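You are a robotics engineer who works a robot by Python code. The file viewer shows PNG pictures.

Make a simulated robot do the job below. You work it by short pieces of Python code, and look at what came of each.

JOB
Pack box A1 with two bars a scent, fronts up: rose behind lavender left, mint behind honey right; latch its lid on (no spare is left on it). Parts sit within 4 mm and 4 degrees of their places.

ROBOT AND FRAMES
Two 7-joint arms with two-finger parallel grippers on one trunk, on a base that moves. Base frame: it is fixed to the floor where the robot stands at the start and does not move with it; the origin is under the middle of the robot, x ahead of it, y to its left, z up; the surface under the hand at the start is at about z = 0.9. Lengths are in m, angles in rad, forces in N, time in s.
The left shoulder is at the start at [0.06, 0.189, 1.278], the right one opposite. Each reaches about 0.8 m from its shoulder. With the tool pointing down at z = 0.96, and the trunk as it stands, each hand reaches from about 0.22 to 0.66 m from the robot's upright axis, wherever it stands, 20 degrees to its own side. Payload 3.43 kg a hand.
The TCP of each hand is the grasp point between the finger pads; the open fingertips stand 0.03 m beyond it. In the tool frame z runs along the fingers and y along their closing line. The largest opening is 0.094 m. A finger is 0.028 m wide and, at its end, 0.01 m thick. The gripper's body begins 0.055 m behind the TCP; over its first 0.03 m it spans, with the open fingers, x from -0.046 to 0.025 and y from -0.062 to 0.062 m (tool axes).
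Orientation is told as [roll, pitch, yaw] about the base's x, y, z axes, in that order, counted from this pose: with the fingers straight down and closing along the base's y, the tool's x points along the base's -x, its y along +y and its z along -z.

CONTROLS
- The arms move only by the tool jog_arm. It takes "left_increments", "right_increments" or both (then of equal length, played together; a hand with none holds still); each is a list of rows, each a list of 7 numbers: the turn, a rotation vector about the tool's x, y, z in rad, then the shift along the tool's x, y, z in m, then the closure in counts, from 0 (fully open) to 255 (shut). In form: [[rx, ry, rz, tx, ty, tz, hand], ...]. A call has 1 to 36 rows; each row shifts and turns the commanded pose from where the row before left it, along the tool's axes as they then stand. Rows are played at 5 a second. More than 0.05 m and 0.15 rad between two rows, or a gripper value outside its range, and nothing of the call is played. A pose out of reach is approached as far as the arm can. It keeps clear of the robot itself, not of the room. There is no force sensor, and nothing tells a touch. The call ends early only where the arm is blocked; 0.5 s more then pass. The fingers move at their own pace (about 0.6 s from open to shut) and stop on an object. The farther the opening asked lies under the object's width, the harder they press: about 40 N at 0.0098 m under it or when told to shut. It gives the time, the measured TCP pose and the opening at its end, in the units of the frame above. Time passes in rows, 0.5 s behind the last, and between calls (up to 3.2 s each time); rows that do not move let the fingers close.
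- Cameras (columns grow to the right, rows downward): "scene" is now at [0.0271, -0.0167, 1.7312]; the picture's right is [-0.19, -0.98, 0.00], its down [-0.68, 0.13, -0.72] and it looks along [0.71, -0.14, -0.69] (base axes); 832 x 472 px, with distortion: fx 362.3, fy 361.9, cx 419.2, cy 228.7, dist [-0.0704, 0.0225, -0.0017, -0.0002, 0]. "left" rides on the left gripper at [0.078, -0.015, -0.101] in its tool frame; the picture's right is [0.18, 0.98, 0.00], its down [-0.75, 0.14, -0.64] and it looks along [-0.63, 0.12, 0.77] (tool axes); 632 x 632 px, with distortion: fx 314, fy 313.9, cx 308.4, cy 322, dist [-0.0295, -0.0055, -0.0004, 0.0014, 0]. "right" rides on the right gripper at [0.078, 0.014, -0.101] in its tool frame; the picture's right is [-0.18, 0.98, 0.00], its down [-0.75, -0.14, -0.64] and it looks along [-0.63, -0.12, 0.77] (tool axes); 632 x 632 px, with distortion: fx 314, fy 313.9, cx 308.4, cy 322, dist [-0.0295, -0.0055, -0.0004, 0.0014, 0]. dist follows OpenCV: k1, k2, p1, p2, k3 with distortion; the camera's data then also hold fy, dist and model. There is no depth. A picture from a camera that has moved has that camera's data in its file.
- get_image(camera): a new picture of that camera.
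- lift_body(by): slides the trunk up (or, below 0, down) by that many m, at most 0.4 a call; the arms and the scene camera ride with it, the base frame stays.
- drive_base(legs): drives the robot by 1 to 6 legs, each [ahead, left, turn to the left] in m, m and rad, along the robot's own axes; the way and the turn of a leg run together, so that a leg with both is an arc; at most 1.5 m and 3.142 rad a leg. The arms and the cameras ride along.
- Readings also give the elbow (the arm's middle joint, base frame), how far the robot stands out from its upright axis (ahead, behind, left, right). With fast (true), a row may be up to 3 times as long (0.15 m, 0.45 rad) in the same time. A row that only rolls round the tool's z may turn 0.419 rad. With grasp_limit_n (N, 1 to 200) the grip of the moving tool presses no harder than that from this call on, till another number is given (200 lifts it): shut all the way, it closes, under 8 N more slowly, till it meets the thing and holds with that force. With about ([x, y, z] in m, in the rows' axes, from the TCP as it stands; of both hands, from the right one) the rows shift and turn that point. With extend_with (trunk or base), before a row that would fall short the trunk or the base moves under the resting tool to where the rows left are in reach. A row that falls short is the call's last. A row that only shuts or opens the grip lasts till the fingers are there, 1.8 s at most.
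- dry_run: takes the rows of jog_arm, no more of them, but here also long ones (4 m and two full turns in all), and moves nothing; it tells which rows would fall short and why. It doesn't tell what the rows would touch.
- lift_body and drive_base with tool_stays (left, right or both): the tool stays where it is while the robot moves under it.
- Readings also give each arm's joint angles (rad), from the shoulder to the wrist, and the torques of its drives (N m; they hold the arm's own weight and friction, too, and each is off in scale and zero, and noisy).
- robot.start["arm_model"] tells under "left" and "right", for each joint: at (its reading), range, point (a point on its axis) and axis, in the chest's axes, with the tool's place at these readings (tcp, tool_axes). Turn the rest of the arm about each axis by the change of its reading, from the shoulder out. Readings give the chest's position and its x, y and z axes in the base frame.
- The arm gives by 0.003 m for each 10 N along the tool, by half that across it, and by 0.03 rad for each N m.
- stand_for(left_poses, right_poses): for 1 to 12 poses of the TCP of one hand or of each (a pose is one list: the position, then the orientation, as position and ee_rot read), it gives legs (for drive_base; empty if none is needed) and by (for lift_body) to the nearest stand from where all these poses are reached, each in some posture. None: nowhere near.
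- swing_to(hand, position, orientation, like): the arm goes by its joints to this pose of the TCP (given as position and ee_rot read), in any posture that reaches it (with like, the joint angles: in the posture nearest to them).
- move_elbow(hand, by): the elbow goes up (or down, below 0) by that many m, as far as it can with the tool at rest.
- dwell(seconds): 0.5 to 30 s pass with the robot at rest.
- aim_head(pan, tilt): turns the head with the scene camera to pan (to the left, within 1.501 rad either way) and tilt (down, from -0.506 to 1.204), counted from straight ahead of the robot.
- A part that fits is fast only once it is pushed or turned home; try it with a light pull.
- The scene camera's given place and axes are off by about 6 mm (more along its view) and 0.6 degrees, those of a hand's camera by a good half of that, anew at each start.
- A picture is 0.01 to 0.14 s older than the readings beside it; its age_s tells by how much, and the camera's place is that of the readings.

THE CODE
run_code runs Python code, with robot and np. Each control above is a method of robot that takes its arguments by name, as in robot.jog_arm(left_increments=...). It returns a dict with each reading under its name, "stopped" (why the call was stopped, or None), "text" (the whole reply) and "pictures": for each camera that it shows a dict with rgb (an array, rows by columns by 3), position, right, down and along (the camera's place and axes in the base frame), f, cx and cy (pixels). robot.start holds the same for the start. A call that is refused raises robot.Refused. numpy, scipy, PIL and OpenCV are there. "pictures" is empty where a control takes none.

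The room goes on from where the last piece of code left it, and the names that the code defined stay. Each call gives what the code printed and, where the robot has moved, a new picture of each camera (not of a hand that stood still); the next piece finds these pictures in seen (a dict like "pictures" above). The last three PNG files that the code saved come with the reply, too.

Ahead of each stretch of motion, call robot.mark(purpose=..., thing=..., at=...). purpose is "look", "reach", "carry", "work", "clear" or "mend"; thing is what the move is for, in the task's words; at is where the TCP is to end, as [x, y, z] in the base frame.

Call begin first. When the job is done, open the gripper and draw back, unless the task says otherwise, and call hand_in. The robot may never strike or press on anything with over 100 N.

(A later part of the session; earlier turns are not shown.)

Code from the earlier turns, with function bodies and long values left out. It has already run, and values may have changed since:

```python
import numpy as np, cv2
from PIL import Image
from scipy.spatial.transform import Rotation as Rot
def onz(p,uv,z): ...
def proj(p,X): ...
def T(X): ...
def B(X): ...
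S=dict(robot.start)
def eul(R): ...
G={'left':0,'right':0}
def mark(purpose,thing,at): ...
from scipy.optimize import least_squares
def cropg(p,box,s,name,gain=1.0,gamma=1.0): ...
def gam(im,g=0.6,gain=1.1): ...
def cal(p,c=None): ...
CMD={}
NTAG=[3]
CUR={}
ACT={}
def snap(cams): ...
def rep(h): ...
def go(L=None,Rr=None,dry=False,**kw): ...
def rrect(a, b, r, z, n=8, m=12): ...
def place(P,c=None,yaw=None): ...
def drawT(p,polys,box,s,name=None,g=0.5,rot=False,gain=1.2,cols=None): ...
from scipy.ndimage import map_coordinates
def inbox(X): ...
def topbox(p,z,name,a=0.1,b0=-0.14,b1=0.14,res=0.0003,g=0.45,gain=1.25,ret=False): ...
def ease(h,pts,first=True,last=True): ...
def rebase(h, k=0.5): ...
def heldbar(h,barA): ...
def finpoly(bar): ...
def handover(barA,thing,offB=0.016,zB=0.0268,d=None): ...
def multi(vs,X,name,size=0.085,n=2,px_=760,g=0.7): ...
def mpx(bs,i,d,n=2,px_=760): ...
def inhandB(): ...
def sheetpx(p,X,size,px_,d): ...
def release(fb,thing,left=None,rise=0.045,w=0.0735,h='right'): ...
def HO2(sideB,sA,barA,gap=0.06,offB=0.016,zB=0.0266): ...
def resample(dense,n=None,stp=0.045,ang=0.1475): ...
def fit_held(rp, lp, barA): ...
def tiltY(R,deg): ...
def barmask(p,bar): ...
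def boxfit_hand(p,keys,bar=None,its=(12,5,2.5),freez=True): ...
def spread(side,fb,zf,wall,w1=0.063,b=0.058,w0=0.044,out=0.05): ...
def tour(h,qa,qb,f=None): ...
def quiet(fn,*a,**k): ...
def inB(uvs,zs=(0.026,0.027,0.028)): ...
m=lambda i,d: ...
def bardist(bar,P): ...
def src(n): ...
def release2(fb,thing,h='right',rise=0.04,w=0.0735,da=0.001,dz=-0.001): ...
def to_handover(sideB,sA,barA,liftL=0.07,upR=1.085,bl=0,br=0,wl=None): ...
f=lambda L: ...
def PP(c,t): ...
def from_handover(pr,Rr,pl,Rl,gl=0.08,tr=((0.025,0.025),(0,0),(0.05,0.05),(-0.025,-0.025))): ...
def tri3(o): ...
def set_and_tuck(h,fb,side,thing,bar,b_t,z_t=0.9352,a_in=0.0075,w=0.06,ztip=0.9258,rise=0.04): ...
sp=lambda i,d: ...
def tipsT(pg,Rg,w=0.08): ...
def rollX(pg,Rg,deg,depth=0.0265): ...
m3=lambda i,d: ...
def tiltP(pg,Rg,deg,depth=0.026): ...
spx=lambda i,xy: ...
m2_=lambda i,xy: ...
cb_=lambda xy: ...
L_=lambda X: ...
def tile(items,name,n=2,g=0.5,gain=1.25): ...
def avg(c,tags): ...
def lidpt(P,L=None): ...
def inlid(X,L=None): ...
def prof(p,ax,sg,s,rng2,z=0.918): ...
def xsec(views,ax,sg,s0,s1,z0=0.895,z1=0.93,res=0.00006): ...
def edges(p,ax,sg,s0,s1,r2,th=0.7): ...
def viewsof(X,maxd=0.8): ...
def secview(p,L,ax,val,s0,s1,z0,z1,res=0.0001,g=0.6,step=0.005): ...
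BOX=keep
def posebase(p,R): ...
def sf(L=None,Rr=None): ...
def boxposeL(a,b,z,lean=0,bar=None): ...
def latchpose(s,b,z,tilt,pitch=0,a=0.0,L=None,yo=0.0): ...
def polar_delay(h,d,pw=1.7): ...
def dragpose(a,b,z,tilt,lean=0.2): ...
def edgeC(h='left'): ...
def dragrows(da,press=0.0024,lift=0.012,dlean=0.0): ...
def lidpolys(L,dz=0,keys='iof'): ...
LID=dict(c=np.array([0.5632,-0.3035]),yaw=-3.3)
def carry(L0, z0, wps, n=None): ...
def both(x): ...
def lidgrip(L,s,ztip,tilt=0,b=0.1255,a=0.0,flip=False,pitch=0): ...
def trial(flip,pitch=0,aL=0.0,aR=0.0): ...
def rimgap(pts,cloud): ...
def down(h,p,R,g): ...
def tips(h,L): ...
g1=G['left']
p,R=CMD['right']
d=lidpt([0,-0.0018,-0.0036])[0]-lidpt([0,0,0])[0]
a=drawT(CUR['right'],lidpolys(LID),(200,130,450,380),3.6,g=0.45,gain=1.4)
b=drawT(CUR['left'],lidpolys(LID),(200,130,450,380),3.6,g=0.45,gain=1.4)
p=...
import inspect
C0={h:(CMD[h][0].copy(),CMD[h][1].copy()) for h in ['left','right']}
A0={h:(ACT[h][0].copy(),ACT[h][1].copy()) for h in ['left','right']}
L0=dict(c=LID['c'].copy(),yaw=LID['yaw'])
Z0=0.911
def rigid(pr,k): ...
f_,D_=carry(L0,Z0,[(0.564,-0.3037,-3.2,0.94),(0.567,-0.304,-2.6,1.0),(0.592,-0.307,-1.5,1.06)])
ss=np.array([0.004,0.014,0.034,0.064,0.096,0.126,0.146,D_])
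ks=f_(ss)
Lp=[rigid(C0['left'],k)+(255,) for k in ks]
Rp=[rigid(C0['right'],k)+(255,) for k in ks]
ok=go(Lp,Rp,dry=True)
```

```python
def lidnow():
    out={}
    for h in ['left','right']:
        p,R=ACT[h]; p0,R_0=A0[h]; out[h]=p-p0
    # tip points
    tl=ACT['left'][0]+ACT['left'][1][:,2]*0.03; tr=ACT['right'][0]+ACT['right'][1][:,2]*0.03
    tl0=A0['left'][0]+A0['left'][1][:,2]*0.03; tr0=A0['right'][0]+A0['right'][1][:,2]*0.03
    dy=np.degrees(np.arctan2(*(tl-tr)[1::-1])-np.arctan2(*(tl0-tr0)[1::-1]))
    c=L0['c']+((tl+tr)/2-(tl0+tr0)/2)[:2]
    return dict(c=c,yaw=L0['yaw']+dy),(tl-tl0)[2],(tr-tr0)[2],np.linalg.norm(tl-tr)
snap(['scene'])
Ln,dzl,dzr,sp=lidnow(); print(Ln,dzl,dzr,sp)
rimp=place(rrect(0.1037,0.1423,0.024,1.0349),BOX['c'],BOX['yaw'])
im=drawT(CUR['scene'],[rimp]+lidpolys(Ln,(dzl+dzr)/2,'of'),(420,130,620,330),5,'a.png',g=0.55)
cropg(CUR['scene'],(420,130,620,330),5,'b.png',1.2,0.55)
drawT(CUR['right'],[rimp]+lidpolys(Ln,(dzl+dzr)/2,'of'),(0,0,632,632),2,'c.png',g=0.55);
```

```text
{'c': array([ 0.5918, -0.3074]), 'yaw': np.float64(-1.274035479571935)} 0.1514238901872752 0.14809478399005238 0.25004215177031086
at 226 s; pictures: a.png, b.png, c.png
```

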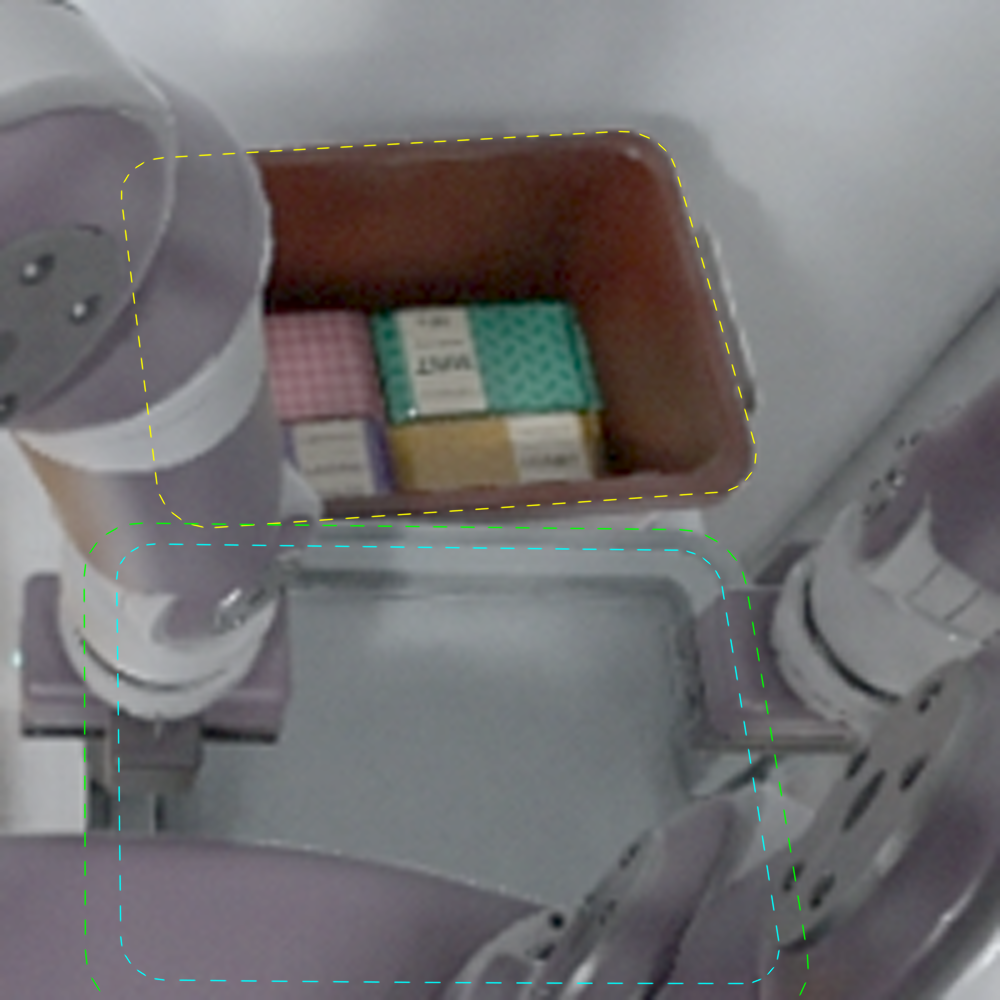

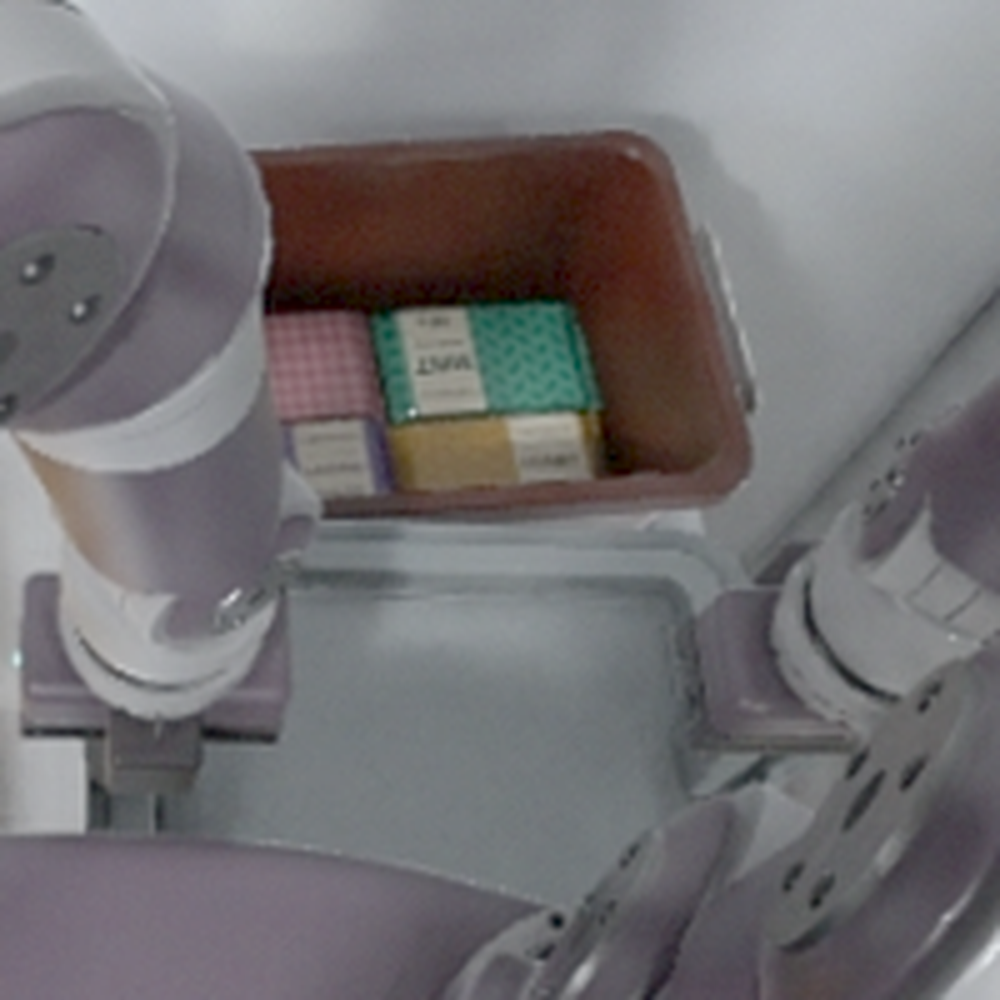

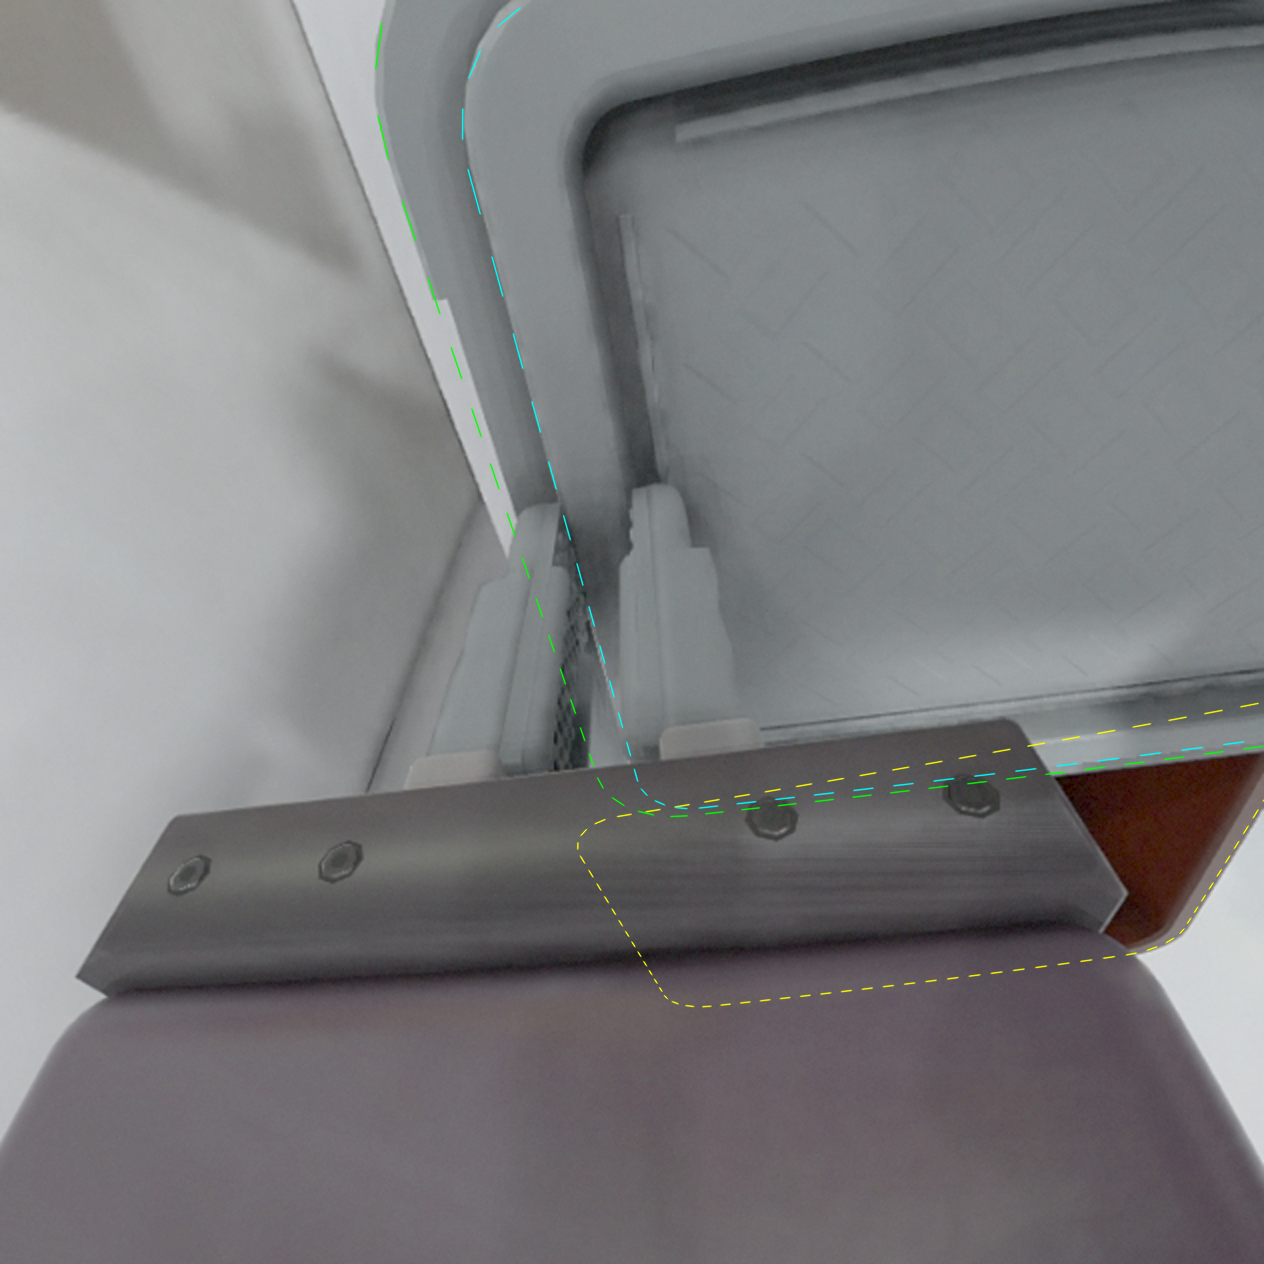

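```python
K=ks[-1].copy()
f_,D_=carry(dict(c=K[:2],yaw=K[2]),K[3],[(0.64,-0.313,-0.3,1.071),(0.72,-0.323,1.6,1.074),(0.79,-0.3325,3.0,1.069),(0.8221,-0.3362,3.5,1.060)])
ss=D_*np.array([0.04,0.15,0.31,0.48,0.65,0.8,0.91,0.975,1]); ks=f_(ss); print(ks)
dzc={'left':-0.0008,'right':0.0006}
def both(ks,w=None):
    out=[]
    for h in ['left','right']:
        o=[]
        for i,k in enumerate(ks):
            p,R=rigid(C0[h],k); o.append((p+[0,0,dzc[h]*(1 if w is None else w[i])],R,255))
        out.append(o)
    return out
Lp,Rp=both(ks,ss/D_)
ok=go(Lp,Rp,dry=True)
if ok:
    mark('carry','lid of box A1',rigid(C0['right'],[0.8221,-0.3362,3.5,1.038])[0])
    go(Lp,Rp); K=ks[-1].copy()
    snap(['scene'])
    Ln,dzl,dzr,sp=lidnow(); print(Ln,dzl+Z0,dzr+Z0,sp)
    for c in ['left','right']: Image.fromarray(gam(CUR[c]['rgb'],0.6,1.1)).save(c+'.png')
    drawT(CUR['scene'],[rimp]+lidpolys(Ln,(dzl+dzr)/2,'of'),(420,100,620,300),5,'a.png',g=0.55)
```

```text
[[ 0.601  -0.3081 -1.2712  1.0627]
 [ 0.6259 -0.3112 -0.6461  1.0691]
 [ 0.6628 -0.3158  0.2585  1.0724]
 [ 0.7025 -0.3208  1.2081  1.0738]
 [ 0.7421 -0.326   2.0725  1.0734]
 [ 0.777  -0.3308  2.7665  1.0705]
 [ 0.802  -0.3339  3.1991  1.0666]
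 [ 0.8165 -0.3356  3.4205  1.062 ]
 [ 0.8221 -0.3362  3.5     1.06  ]]
9 every row is in reach
left at [ 0.8152 -0.2108  1.0895] ypr [-177.2    0.     0.1] act-cmd [ 2.4  0.1 -1.6] [-0.07  0.04 -0.62] read-act [0.2 0.4 0.2] w 0.0142 q [-0.618, 0.801, 0.478, 1.14, 0.002, 0.719, -2.477]
right at [ 0.8291 -0.4604  1.0912] ypr [ 2.6  0.2 -0.1] act-cmd [-0.5  2.6  0.7] [ 0.15  0.26 -0.83] read-act [-1.3 -0.5 -0.9] w 0.0143 q [0.358, 0.543, 0.775, 1.196, -0.007, 0.628, -0.4]
{'c': array([ 0.8222, -0.3355]), 'yaw': np.float64(3.4590145348103905)} 1.059380930531458 1.0615195914225688 0.25002795853931364
at 228 s; pictures: scene, right, left, left.png, right.png, a.png
```

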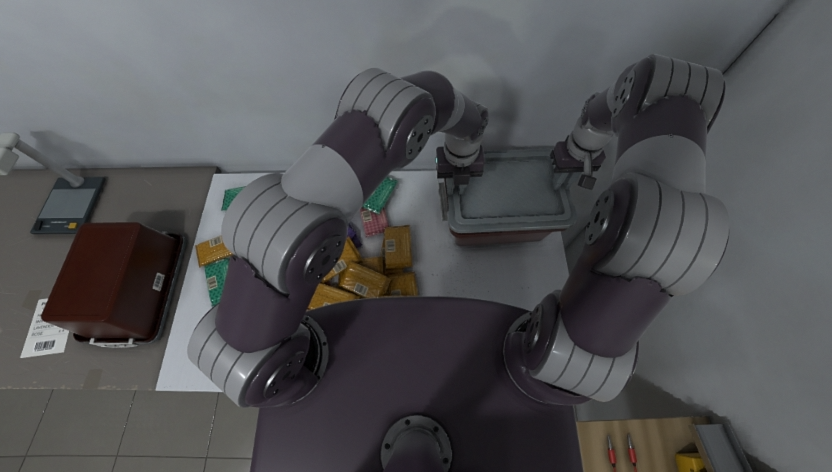

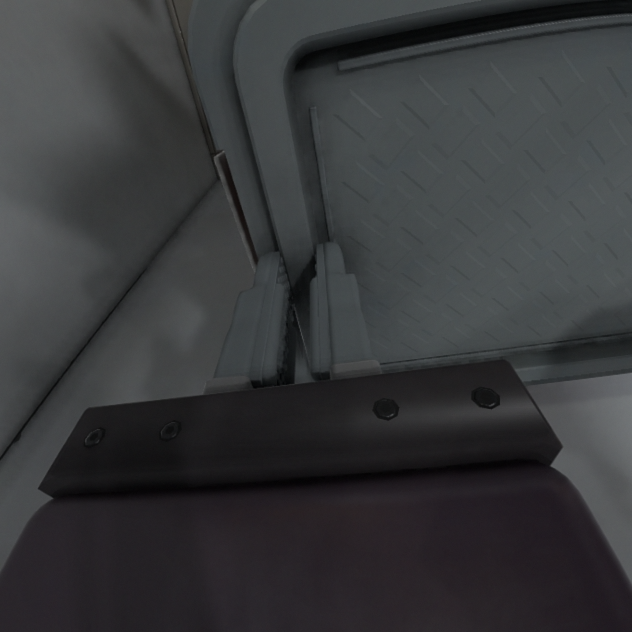

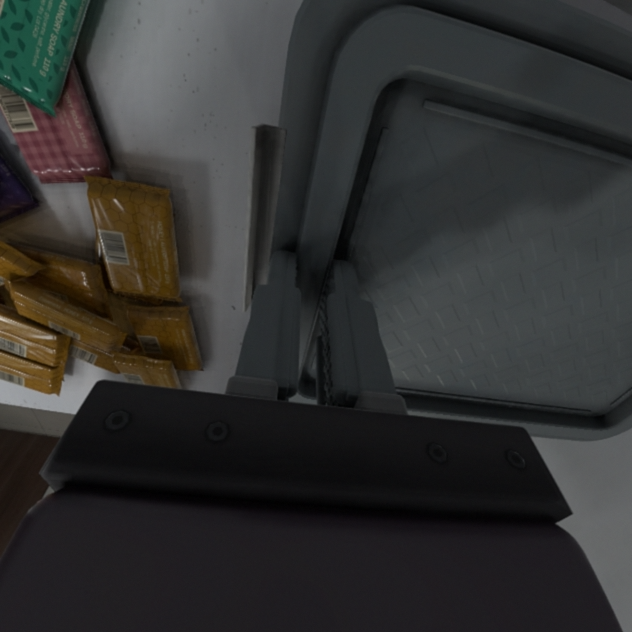

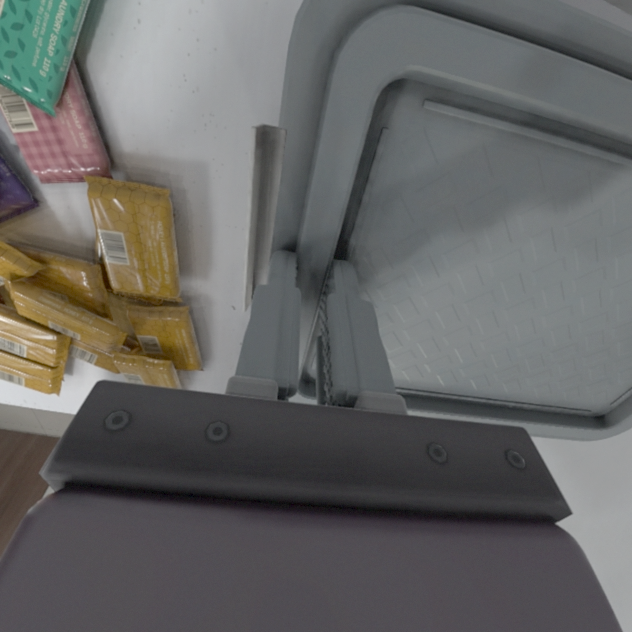

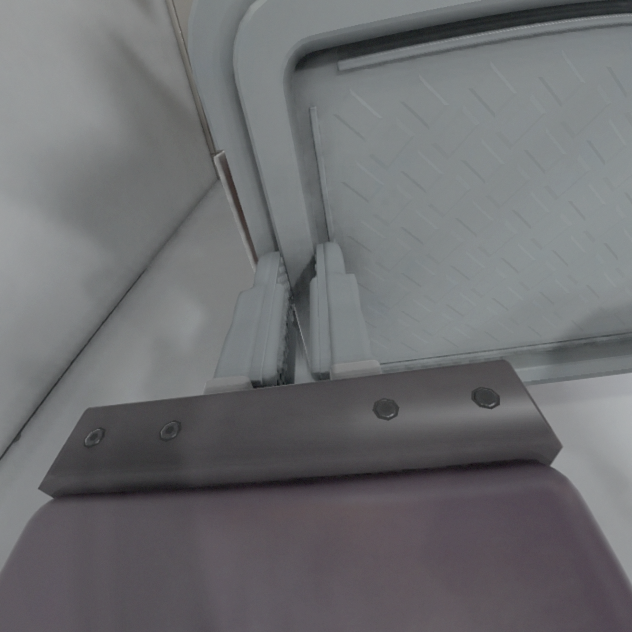

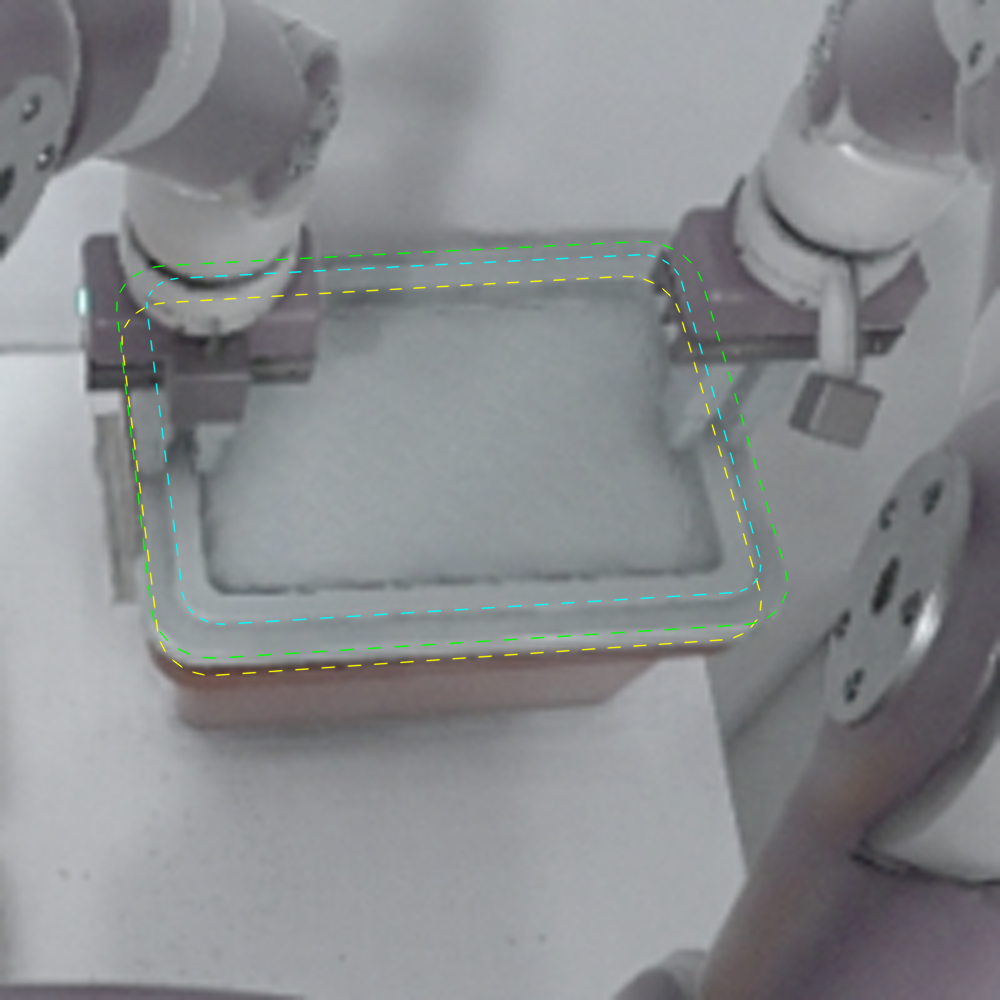

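```python
def latchlines(s,L=None):
    L=L or BOX; aa=np.linspace(-0.0525,0.0525,41)
    return [place(np.c_[aa,np.full(41,s*0.159),np.full(41,1.0205)],L['c'],L['yaw']),place(np.c_[aa,np.full(41,s*0.158),np.full(41,1.0075)],L['c'],L['yaw'])]
PH={h:CUR[h] for h in ['left','right']}
BOX['yaw']=3.7; BOX['c']=np.array([0.8221,-0.3362])
a=drawT(CUR['left'],latchlines(1)+lidpolys(Ln,dzl,'f'),(220,100,320,330),5,None,g=0.55,gain=1.3)
a2=cropg(CUR['left'],(220,100,320,330),5,'x.png',1.3,0.55); a2=np.array(Image.open('x.png'))
Image.fromarray(np.hstack([a,a2[...,:3]])).save('a.png')
a=drawT(CUR['right'],latchlines(-1)+lidpolys(Ln,dzr,'f'),(190,120,280,290),6,None,g=0.55,gain=1.3)
a2=cropg(CUR['right'],(190,120,280,290),6,'x.png',1.3,0.55); a2=np.array(Image.open('x.png'))
Image.fromarray(np.hstack([a,a2[...,:3]])).save('b.png')
import os; os.remove('x.png')
for h in ['left','right']: print(h,inbox(T(cal(CUR[h])['position'])))
```

```text
left [[0.0802 0.1397 1.1851]]
right [[-0.0766 -0.1061  1.1906]]
at 228 s; pictures: a.png, b.png
```

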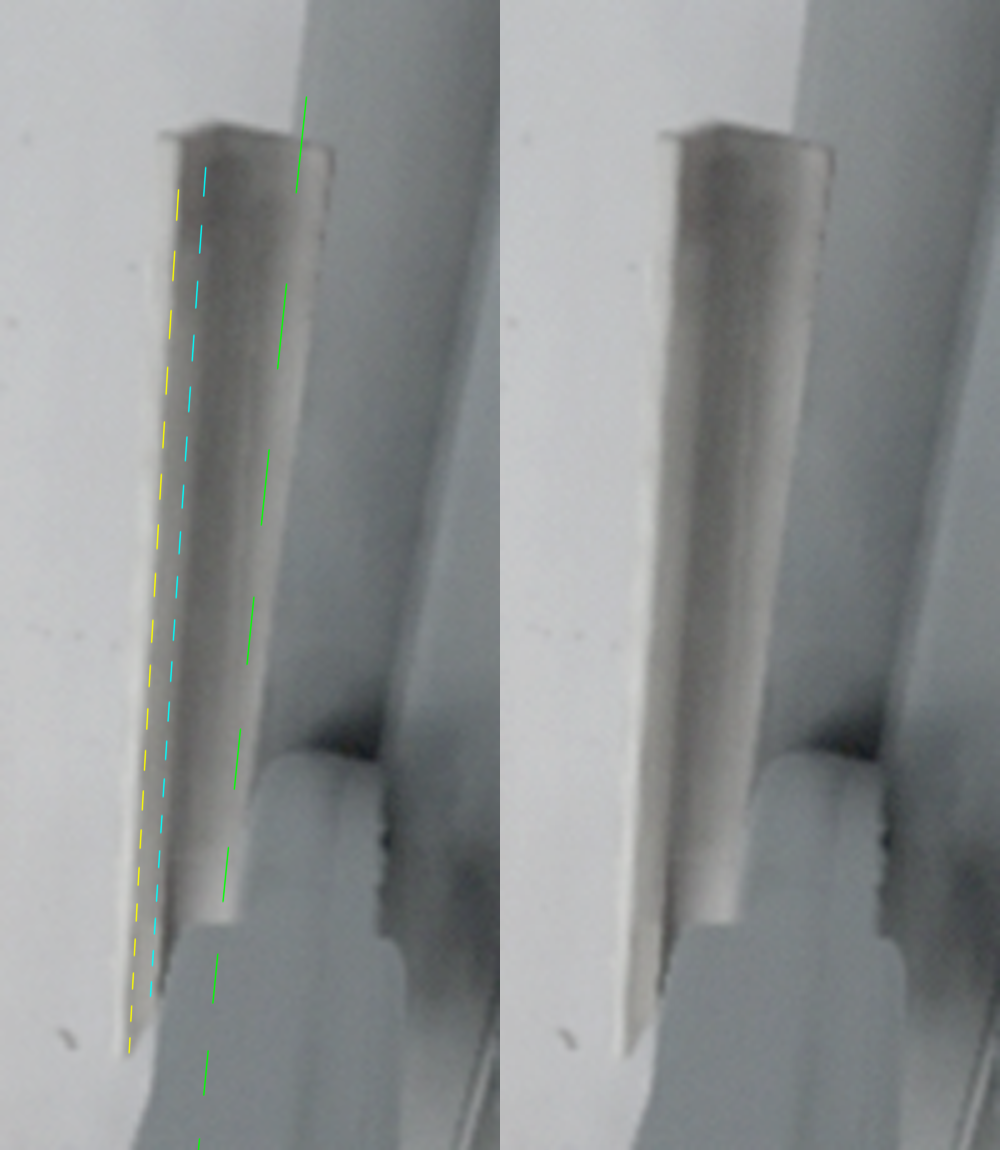

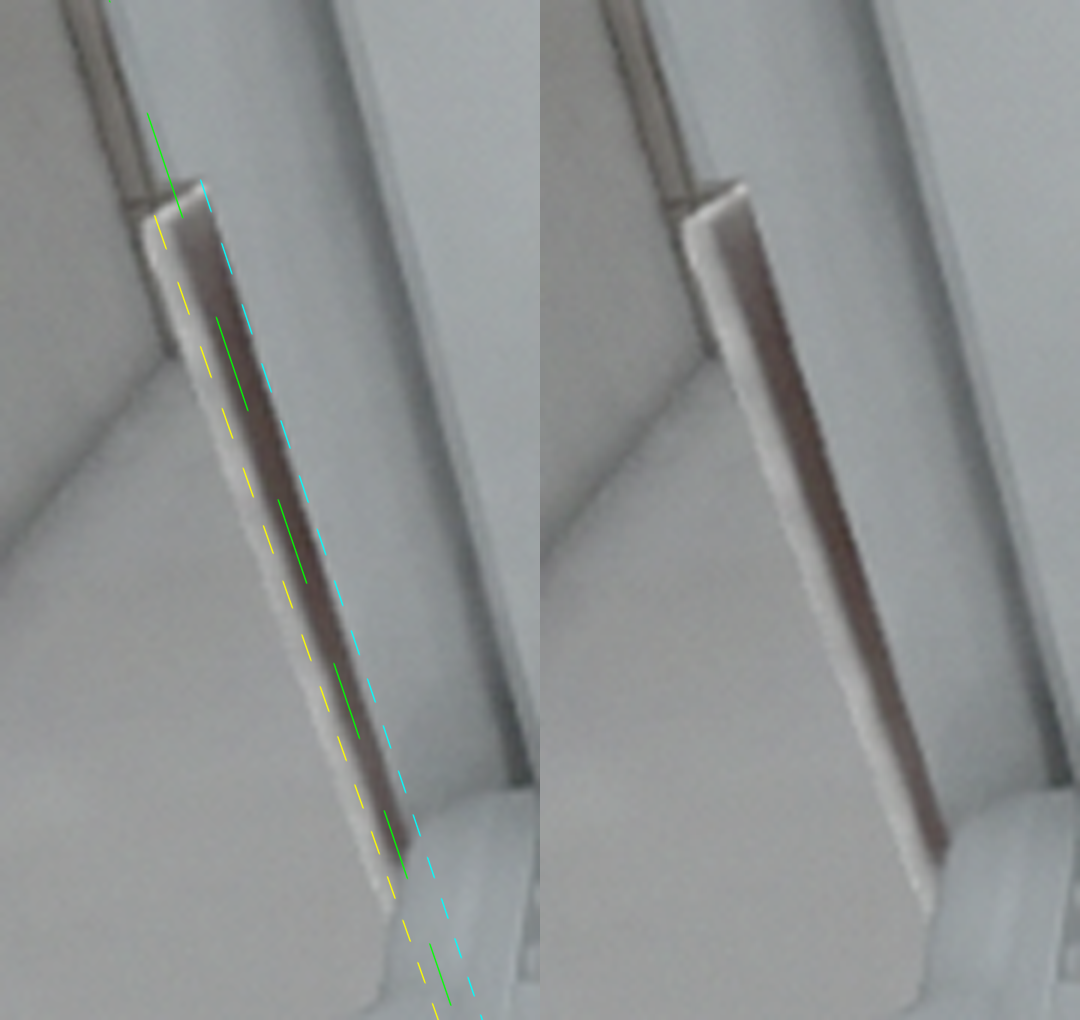

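```python
def ib(p,uv,z): return np.round(inbox(T(onz(cal(p),np.array(uv,float),z)))[0][:2]*1e3,1)
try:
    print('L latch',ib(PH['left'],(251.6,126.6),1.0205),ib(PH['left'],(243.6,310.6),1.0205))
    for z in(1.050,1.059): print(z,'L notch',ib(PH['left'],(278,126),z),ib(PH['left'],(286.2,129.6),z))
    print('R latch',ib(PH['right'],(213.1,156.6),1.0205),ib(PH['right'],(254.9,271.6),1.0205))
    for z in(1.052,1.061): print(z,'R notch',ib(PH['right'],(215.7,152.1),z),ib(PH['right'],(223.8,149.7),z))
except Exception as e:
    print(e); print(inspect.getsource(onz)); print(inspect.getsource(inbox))
```

```text
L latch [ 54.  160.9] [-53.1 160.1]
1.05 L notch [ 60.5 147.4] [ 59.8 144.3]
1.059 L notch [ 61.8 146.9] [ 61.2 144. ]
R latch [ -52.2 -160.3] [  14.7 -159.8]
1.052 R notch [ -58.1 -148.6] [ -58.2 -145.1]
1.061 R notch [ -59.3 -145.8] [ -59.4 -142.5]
at 228 s; pictures: none, as the robot has not moved
```

```python
from scipy.ndimage import gaussian_filter1d as gf1
def lineedge(p,ax,val,z,r0,r1,win=0.002,sgn=0,L=None,n=30,g=0.6,pr=True,name=''):
    # ax=1: edge at b=val running along a in r0..r1 ; ax=0: edge at a=val running along b
    L=L or BOX; s=np.arange(val-win,val+win,0.00005); rr=np.linspace(r0,r1,n); I=gam(p['rgb'],g,1.0).astype('f4').mean(2); out=[]
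    for r in rr:
        acc=0
        for d in np.linspace(-1,1,5)*abs(r1-r0)/n/2:
            P=np.c_[np.full(len(s),r+d),s,np.full(len(s),z)]
            if ax==0: P=P[:,[1,0,2]]
            uv=proj(cal(p),B(place(P,L['c'],L['yaw']))); acc=acc+map_coordinates(I,[uv[:,1],uv[:,0]],order=3)
        d=gf1(acc/5,4,order=1); d=abs(d) if sgn==0 else d*sgn; k=np.argmax(d); out.append((r,s[k],d[k]))
    o=np.array(out); f=least_squares(lambda x:x[0]+x[1]*(o[:,0]-(r0+r1)/2)-o[:,1],[np.median(o[:,1]),0],loss='cauchy',f_scale=0.0001)
    ang=np.degrees(f.x[1])*(1 if ax==1 else -1)
    if pr: print(name,p['cam'],'pos %.2f at %.0f  ang %.2f  res %.2f  str %.1f'%(f.x[0]*1e3,(r0+r1)/2*1e3,ang,np.median(abs(f.fun))*1e3,np.median(o[:,2])*20))
    return f.x[0],ang
lineedge(PH['left'],1,0.1605,1.0205,-0.05,0.05,name='latch outer',sgn=-1,win=0.0012)
lineedge(PH['left'],1,0.1585,1.0205,-0.05,0.05,name='latch lip inner',sgn=1,win=0.0012)
lineedge(PH['left'],1,0.144,1.059,0.018,0.058,name='notch',sgn=1,win=0.0012)
lineedge(PH['left'],1,0.147,1.055,0.064,0.084,name='lid edge',sgn=1,win=0.0015)
lineedge(PH['right'],1,-0.160,1.0205,-0.05,0.012,name='latch outer',sgn=1,win=0.0015)
lineedge(PH['right'],1,-0.1425,1.061,-0.056,-0.012,name='notch',sgn=1,win=0.0015)
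for h,s in(('left',1),('right',-1)):
    im=topbox(PH[h],1.0605+0.006,None,a=0.12,b0=-0.17,b1=0.17,res=0.0003,g=0.55); Image.fromarray(im).save(h+'.png')
```

```text
latch outer left pos 161.37 at 0  ang 0.31  res 0.10  str 4.7
latch lip inner left pos 159.26 at 0  ang -0.22  res 0.04  str 33.3
notch left pos 144.51 at 38  ang -0.86  res 0.06  str 20.4
lid edge left pos 146.93 at 74  ang -1.37  res 0.02  str 37.8
latch outer right pos -160.79 at -19  ang -0.15  res 0.05  str 18.0
notch right pos -143.31 at -34  ang -1.23  res 0.03  str 78.2
at 228 s; pictures: left.png, right.png
```

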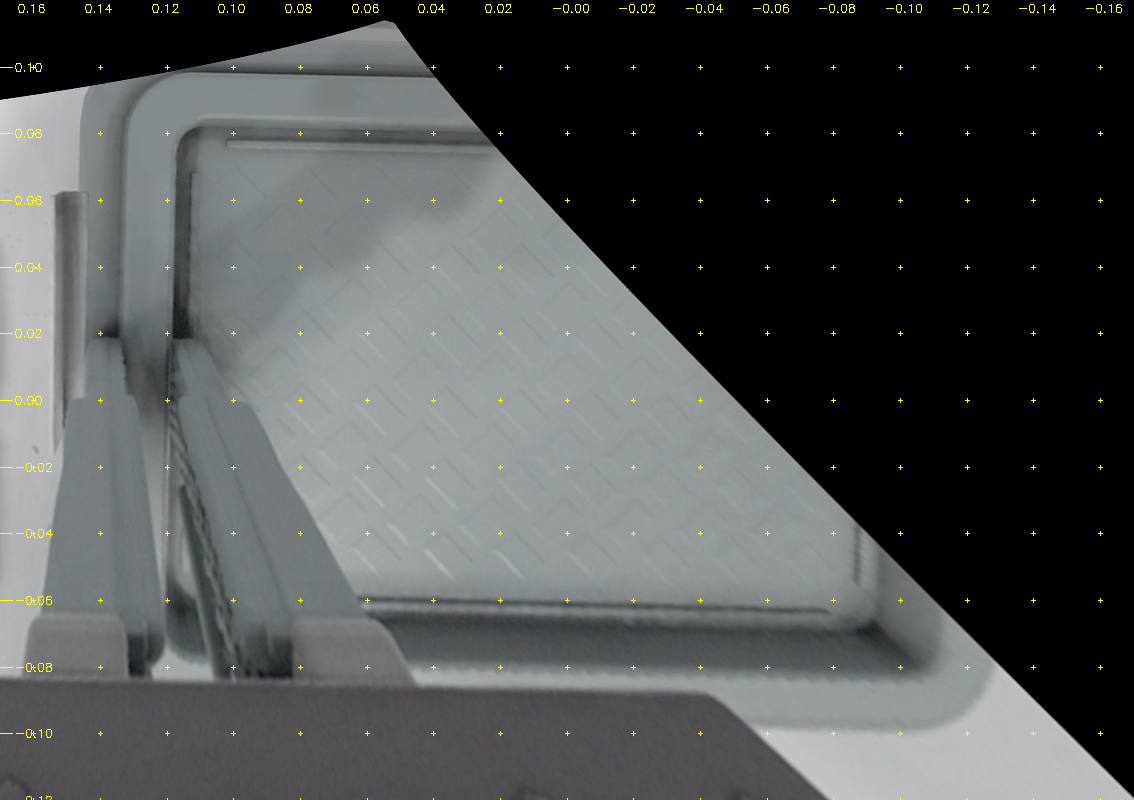

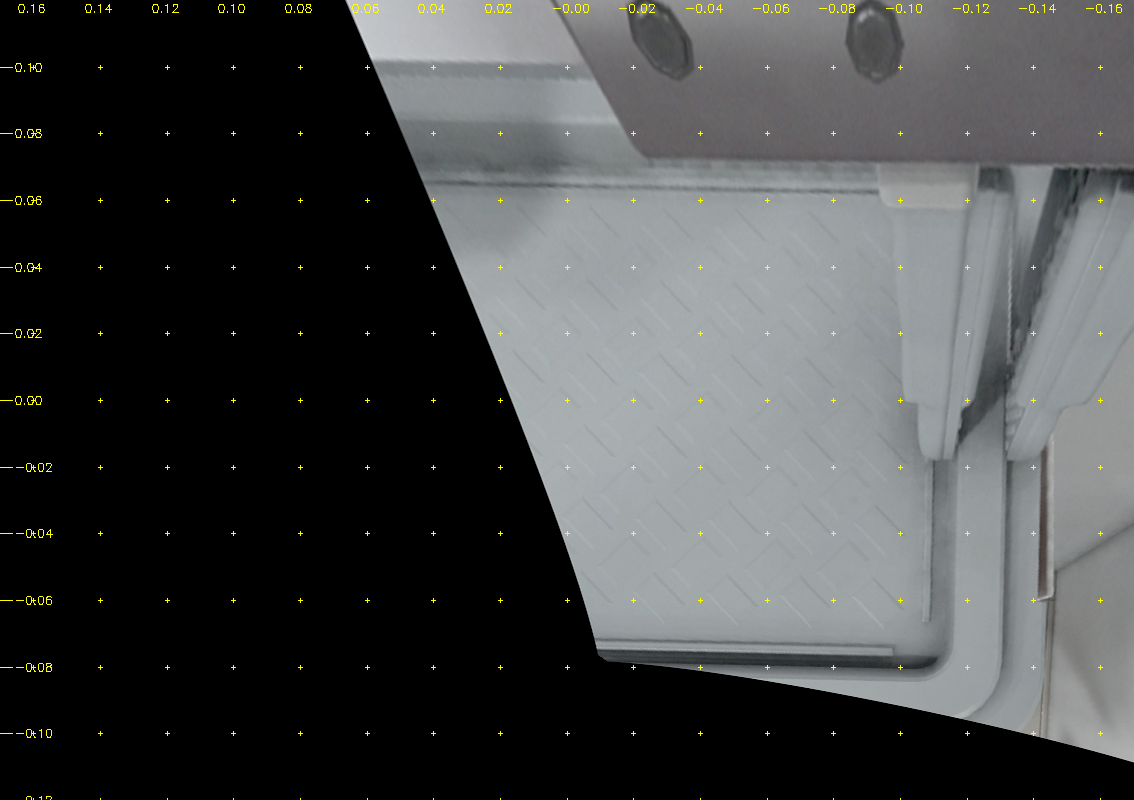

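```python
ks=np.array([[0.8220,-0.3363,4.1,1.056],[0.8219,-0.3364,4.5,1.051],[0.8219,-0.3364,4.5,1.0485]])
dzc={'left':-0.0003,'right':0.0001}
Lp,Rp=both(ks)
go(Lp,Rp); K=ks[-1].copy()
Ln,dzl,dzr,sp=lidnow(); print(Ln,dzl+Z0,dzr+Z0,sp)
def relcheck(zl,zr):
    lineedge(CUR['left'],1,0.1590,1.0205,-0.04,0.05,name='latch lip inner',sgn=1,win=0.002)
    lineedge(CUR['left'],1,0.1445,zl,0.018,0.056,name='notch',sgn=1,win=0.002)
    lineedge(CUR['right'],1,-0.1605,1.0205,-0.05,0.0,name='latch outer',sgn=1,win=0.002)
    lineedge(CUR['right'],1,-0.1435,zr,-0.054,-0.014,name='notch',sgn=1,win=0.002)
    a=cropg(CUR['left'],(220,100,320,330),5,'a.png',1.3,0.55)
    a=cropg(CUR['right'],(180,120,280,290),6,'b.png',1.3,0.55)
relcheck(dzl+Z0-0.0004,dzr+Z0-0.0004)
```

```text
left at [ 0.8151 -0.2107  1.0796] ypr [-176.1   -0.1    0.2] act-cmd [ 4.6  0.5 -0.6] [-0.15  0.15 -0.52] read-act [-0.1 -1.4 -0.6] w 0.0142 q [-0.621, 0.822, 0.483, 1.133, 0.005, 0.698, -2.456]
right at [ 0.8321 -0.4615  1.0797] ypr [ 3.9 -0.   0. ] act-cmd [0.5 1.5 1.2] [ 0.3   0.06 -0.57] read-act [-1.5  2.1 -0.9] w 0.0143 q [0.358, 0.583, 0.773, 1.169, -0.002, 0.614, -0.422]
{'c': array([ 0.8237, -0.336 ]), 'yaw': np.float64(4.184169430745016)} 1.049464149744563 1.0500775497884918 0.2512591247411212
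latch lip inner left pos 160.26 at 5  ang -0.51  res 0.04  str 37.1
notch left pos 145.57 at 37  ang -0.02  res 0.07  str 30.4
latch outer right pos -161.42 at -25  ang -0.25  res 0.06  str 25.6
notch right pos -145.12 at -34  ang -0.02  res 0.02  str 89.9
at 229 s; pictures: scene, right, left, a.png, b.png
```

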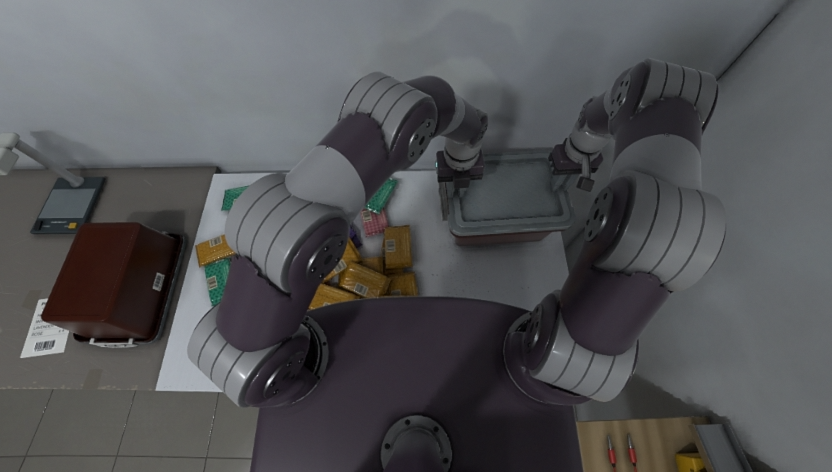

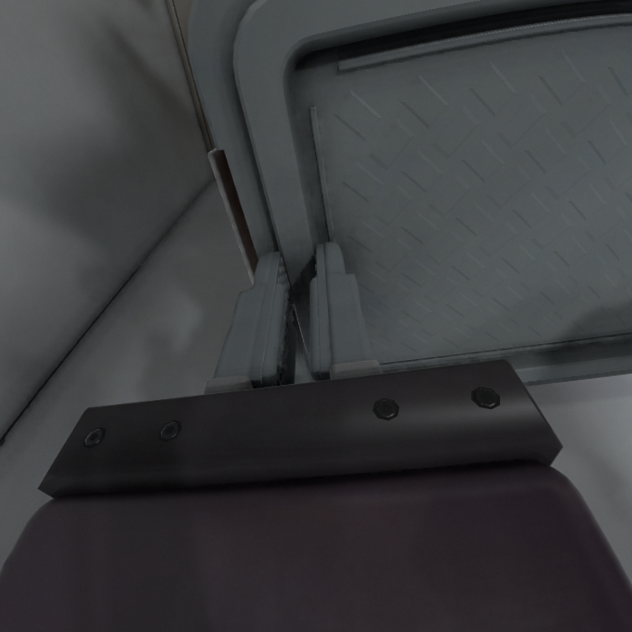

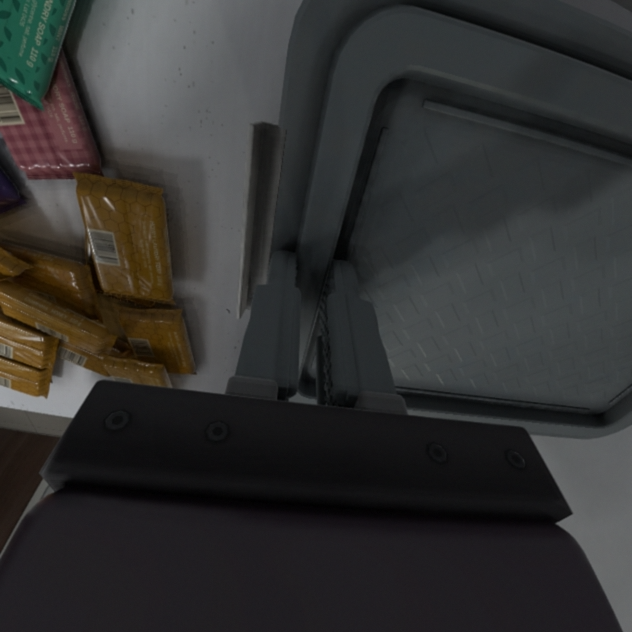

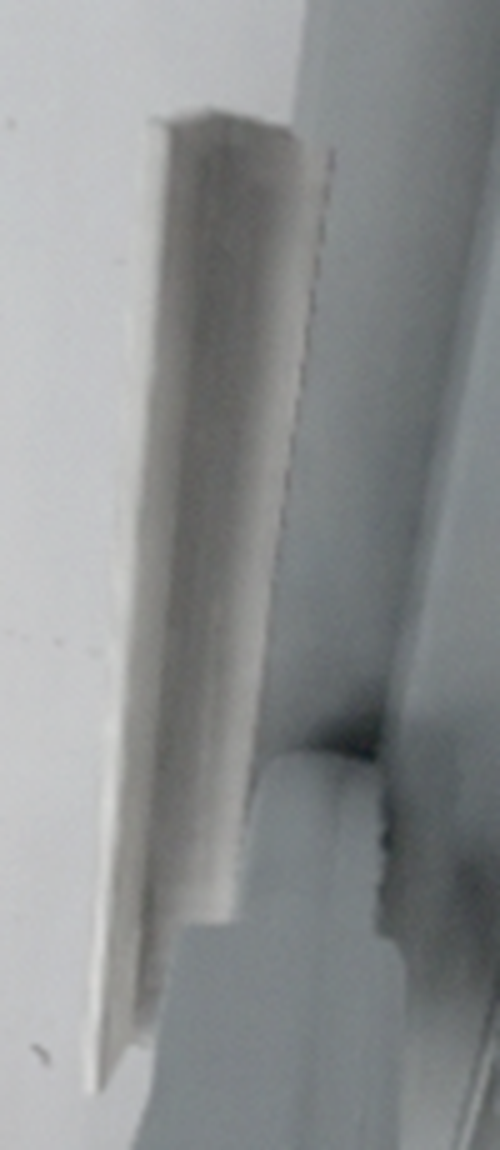

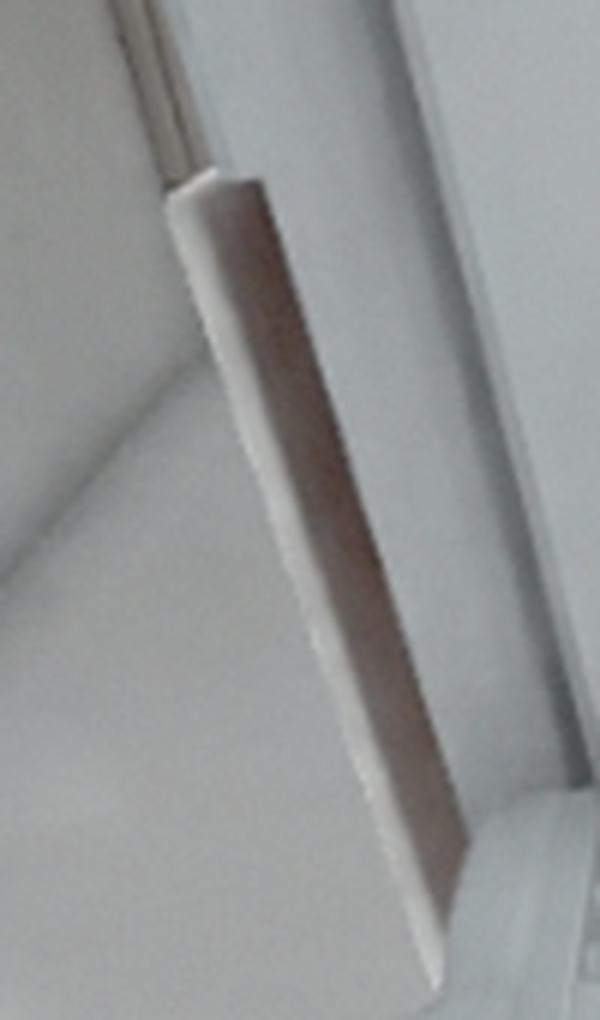

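```python
print('L latch',ib(CUR['left'],(249.4,123.6),1.0205),ib(CUR['left'],(236.8,318.2),1.0205))
print('L notch',ib(CUR['left'],(278,126),dzl+Z0-0.0094))
print('R latch',ib(CUR['right'],(207.2,152.9),1.0205))
print('R notch',ib(CUR['right'],(215.7,152.1),dzr+Z0-0.0094))
# relative motion of each camera from the table features (left) between the two hovers
print(inbox(T(cal(CUR['left'])['position'])),inbox(T(cal(CUR['right'])['position'])))
```

```text
L latch [ 55.6 161.7] [-53.  161.9]
L notch [ 59.9 148.6]
R latch [ -52.1 -160.9]
R notch [ -54.6 -150.9]
[[0.08   0.1414 1.175 ]] [[-0.0745 -0.1092  1.1789]]
at 229 s; pictures: none, as the robot has not moved
```

```python
ks=np.array([[0.8211,-0.3363,4.35,1.0465],[0.8209,-0.3363,4.3,1.0435],[0.8209,-0.3363,4.3,1.0405]])
Lp,Rp=both(ks)
tq0={h:np.array(S[[k for k in S if k.startswith(h) and 'torq' in k][0]]) for h in ['left','right']}
go(Lp,Rp); K=ks[-1].copy()
Ln,dzl,dzr,sp=lidnow(); print(Ln,dzl+Z0,dzr+Z0,sp)
relcheck(dzl+Z0-0.0004,dzr+Z0-0.0004)
for h in ['left','right']: print(h,tq0[h],S[[k for k in S if k.startswith(h) and 'torq' in k][0]])
```

```text
left at [ 0.8139 -0.2102  1.0721] ypr [-176.1   -0.    -0. ] act-cmd [ 4.   0.9 -0.1] [ 0.1   0.12 -0.32] read-act [-1.3 -1.5  1. ] w 0.0142 q [-0.621, 0.836, 0.489, 1.127, 0.0, 0.688, -2.452]
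right at [ 0.8296 -0.4606  1.071 ] ypr [3.6 0.  0.1] act-cmd [-0.6  2.4  0.5] [ 0.35  0.12 -0.61] read-act [ 0.1 -1.  -1.5] w 0.0143 q [0.358, 0.599, 0.78, 1.166, 0.0, 0.595, -0.422]
{'c': array([ 0.8218, -0.3352]), 'yaw': np.float64(3.888112447008514)} 1.0419319409512777 1.04138390506154 0.2507908372603675
latch lip inner left pos 160.16 at 5  ang -0.55  res 0.07  str 35.4
notch left pos 145.93 at 37  ang -0.28  res 0.06  str 14.0
latch outer right pos -160.88 at -25  ang -0.07  res 0.04  str 39.1
notch right pos -143.86 at -34  ang -0.22  res 0.03  str 82.1
left [  1.32 -23.02  -6.72  -2.83  -0.53   0.22   0.29] [1.06, -24.51, -7.06, -3.41, -0.2, 0.04, 0.33]
right [  1.65 -13.65  -9.88  -4.48  -0.86   0.08  -0.06] [0.98, -13.89, -8.92, -3.58, -0.82, 0.06, -0.11]
at 230 s; pictures: scene, right, left, a.png, b.png
```

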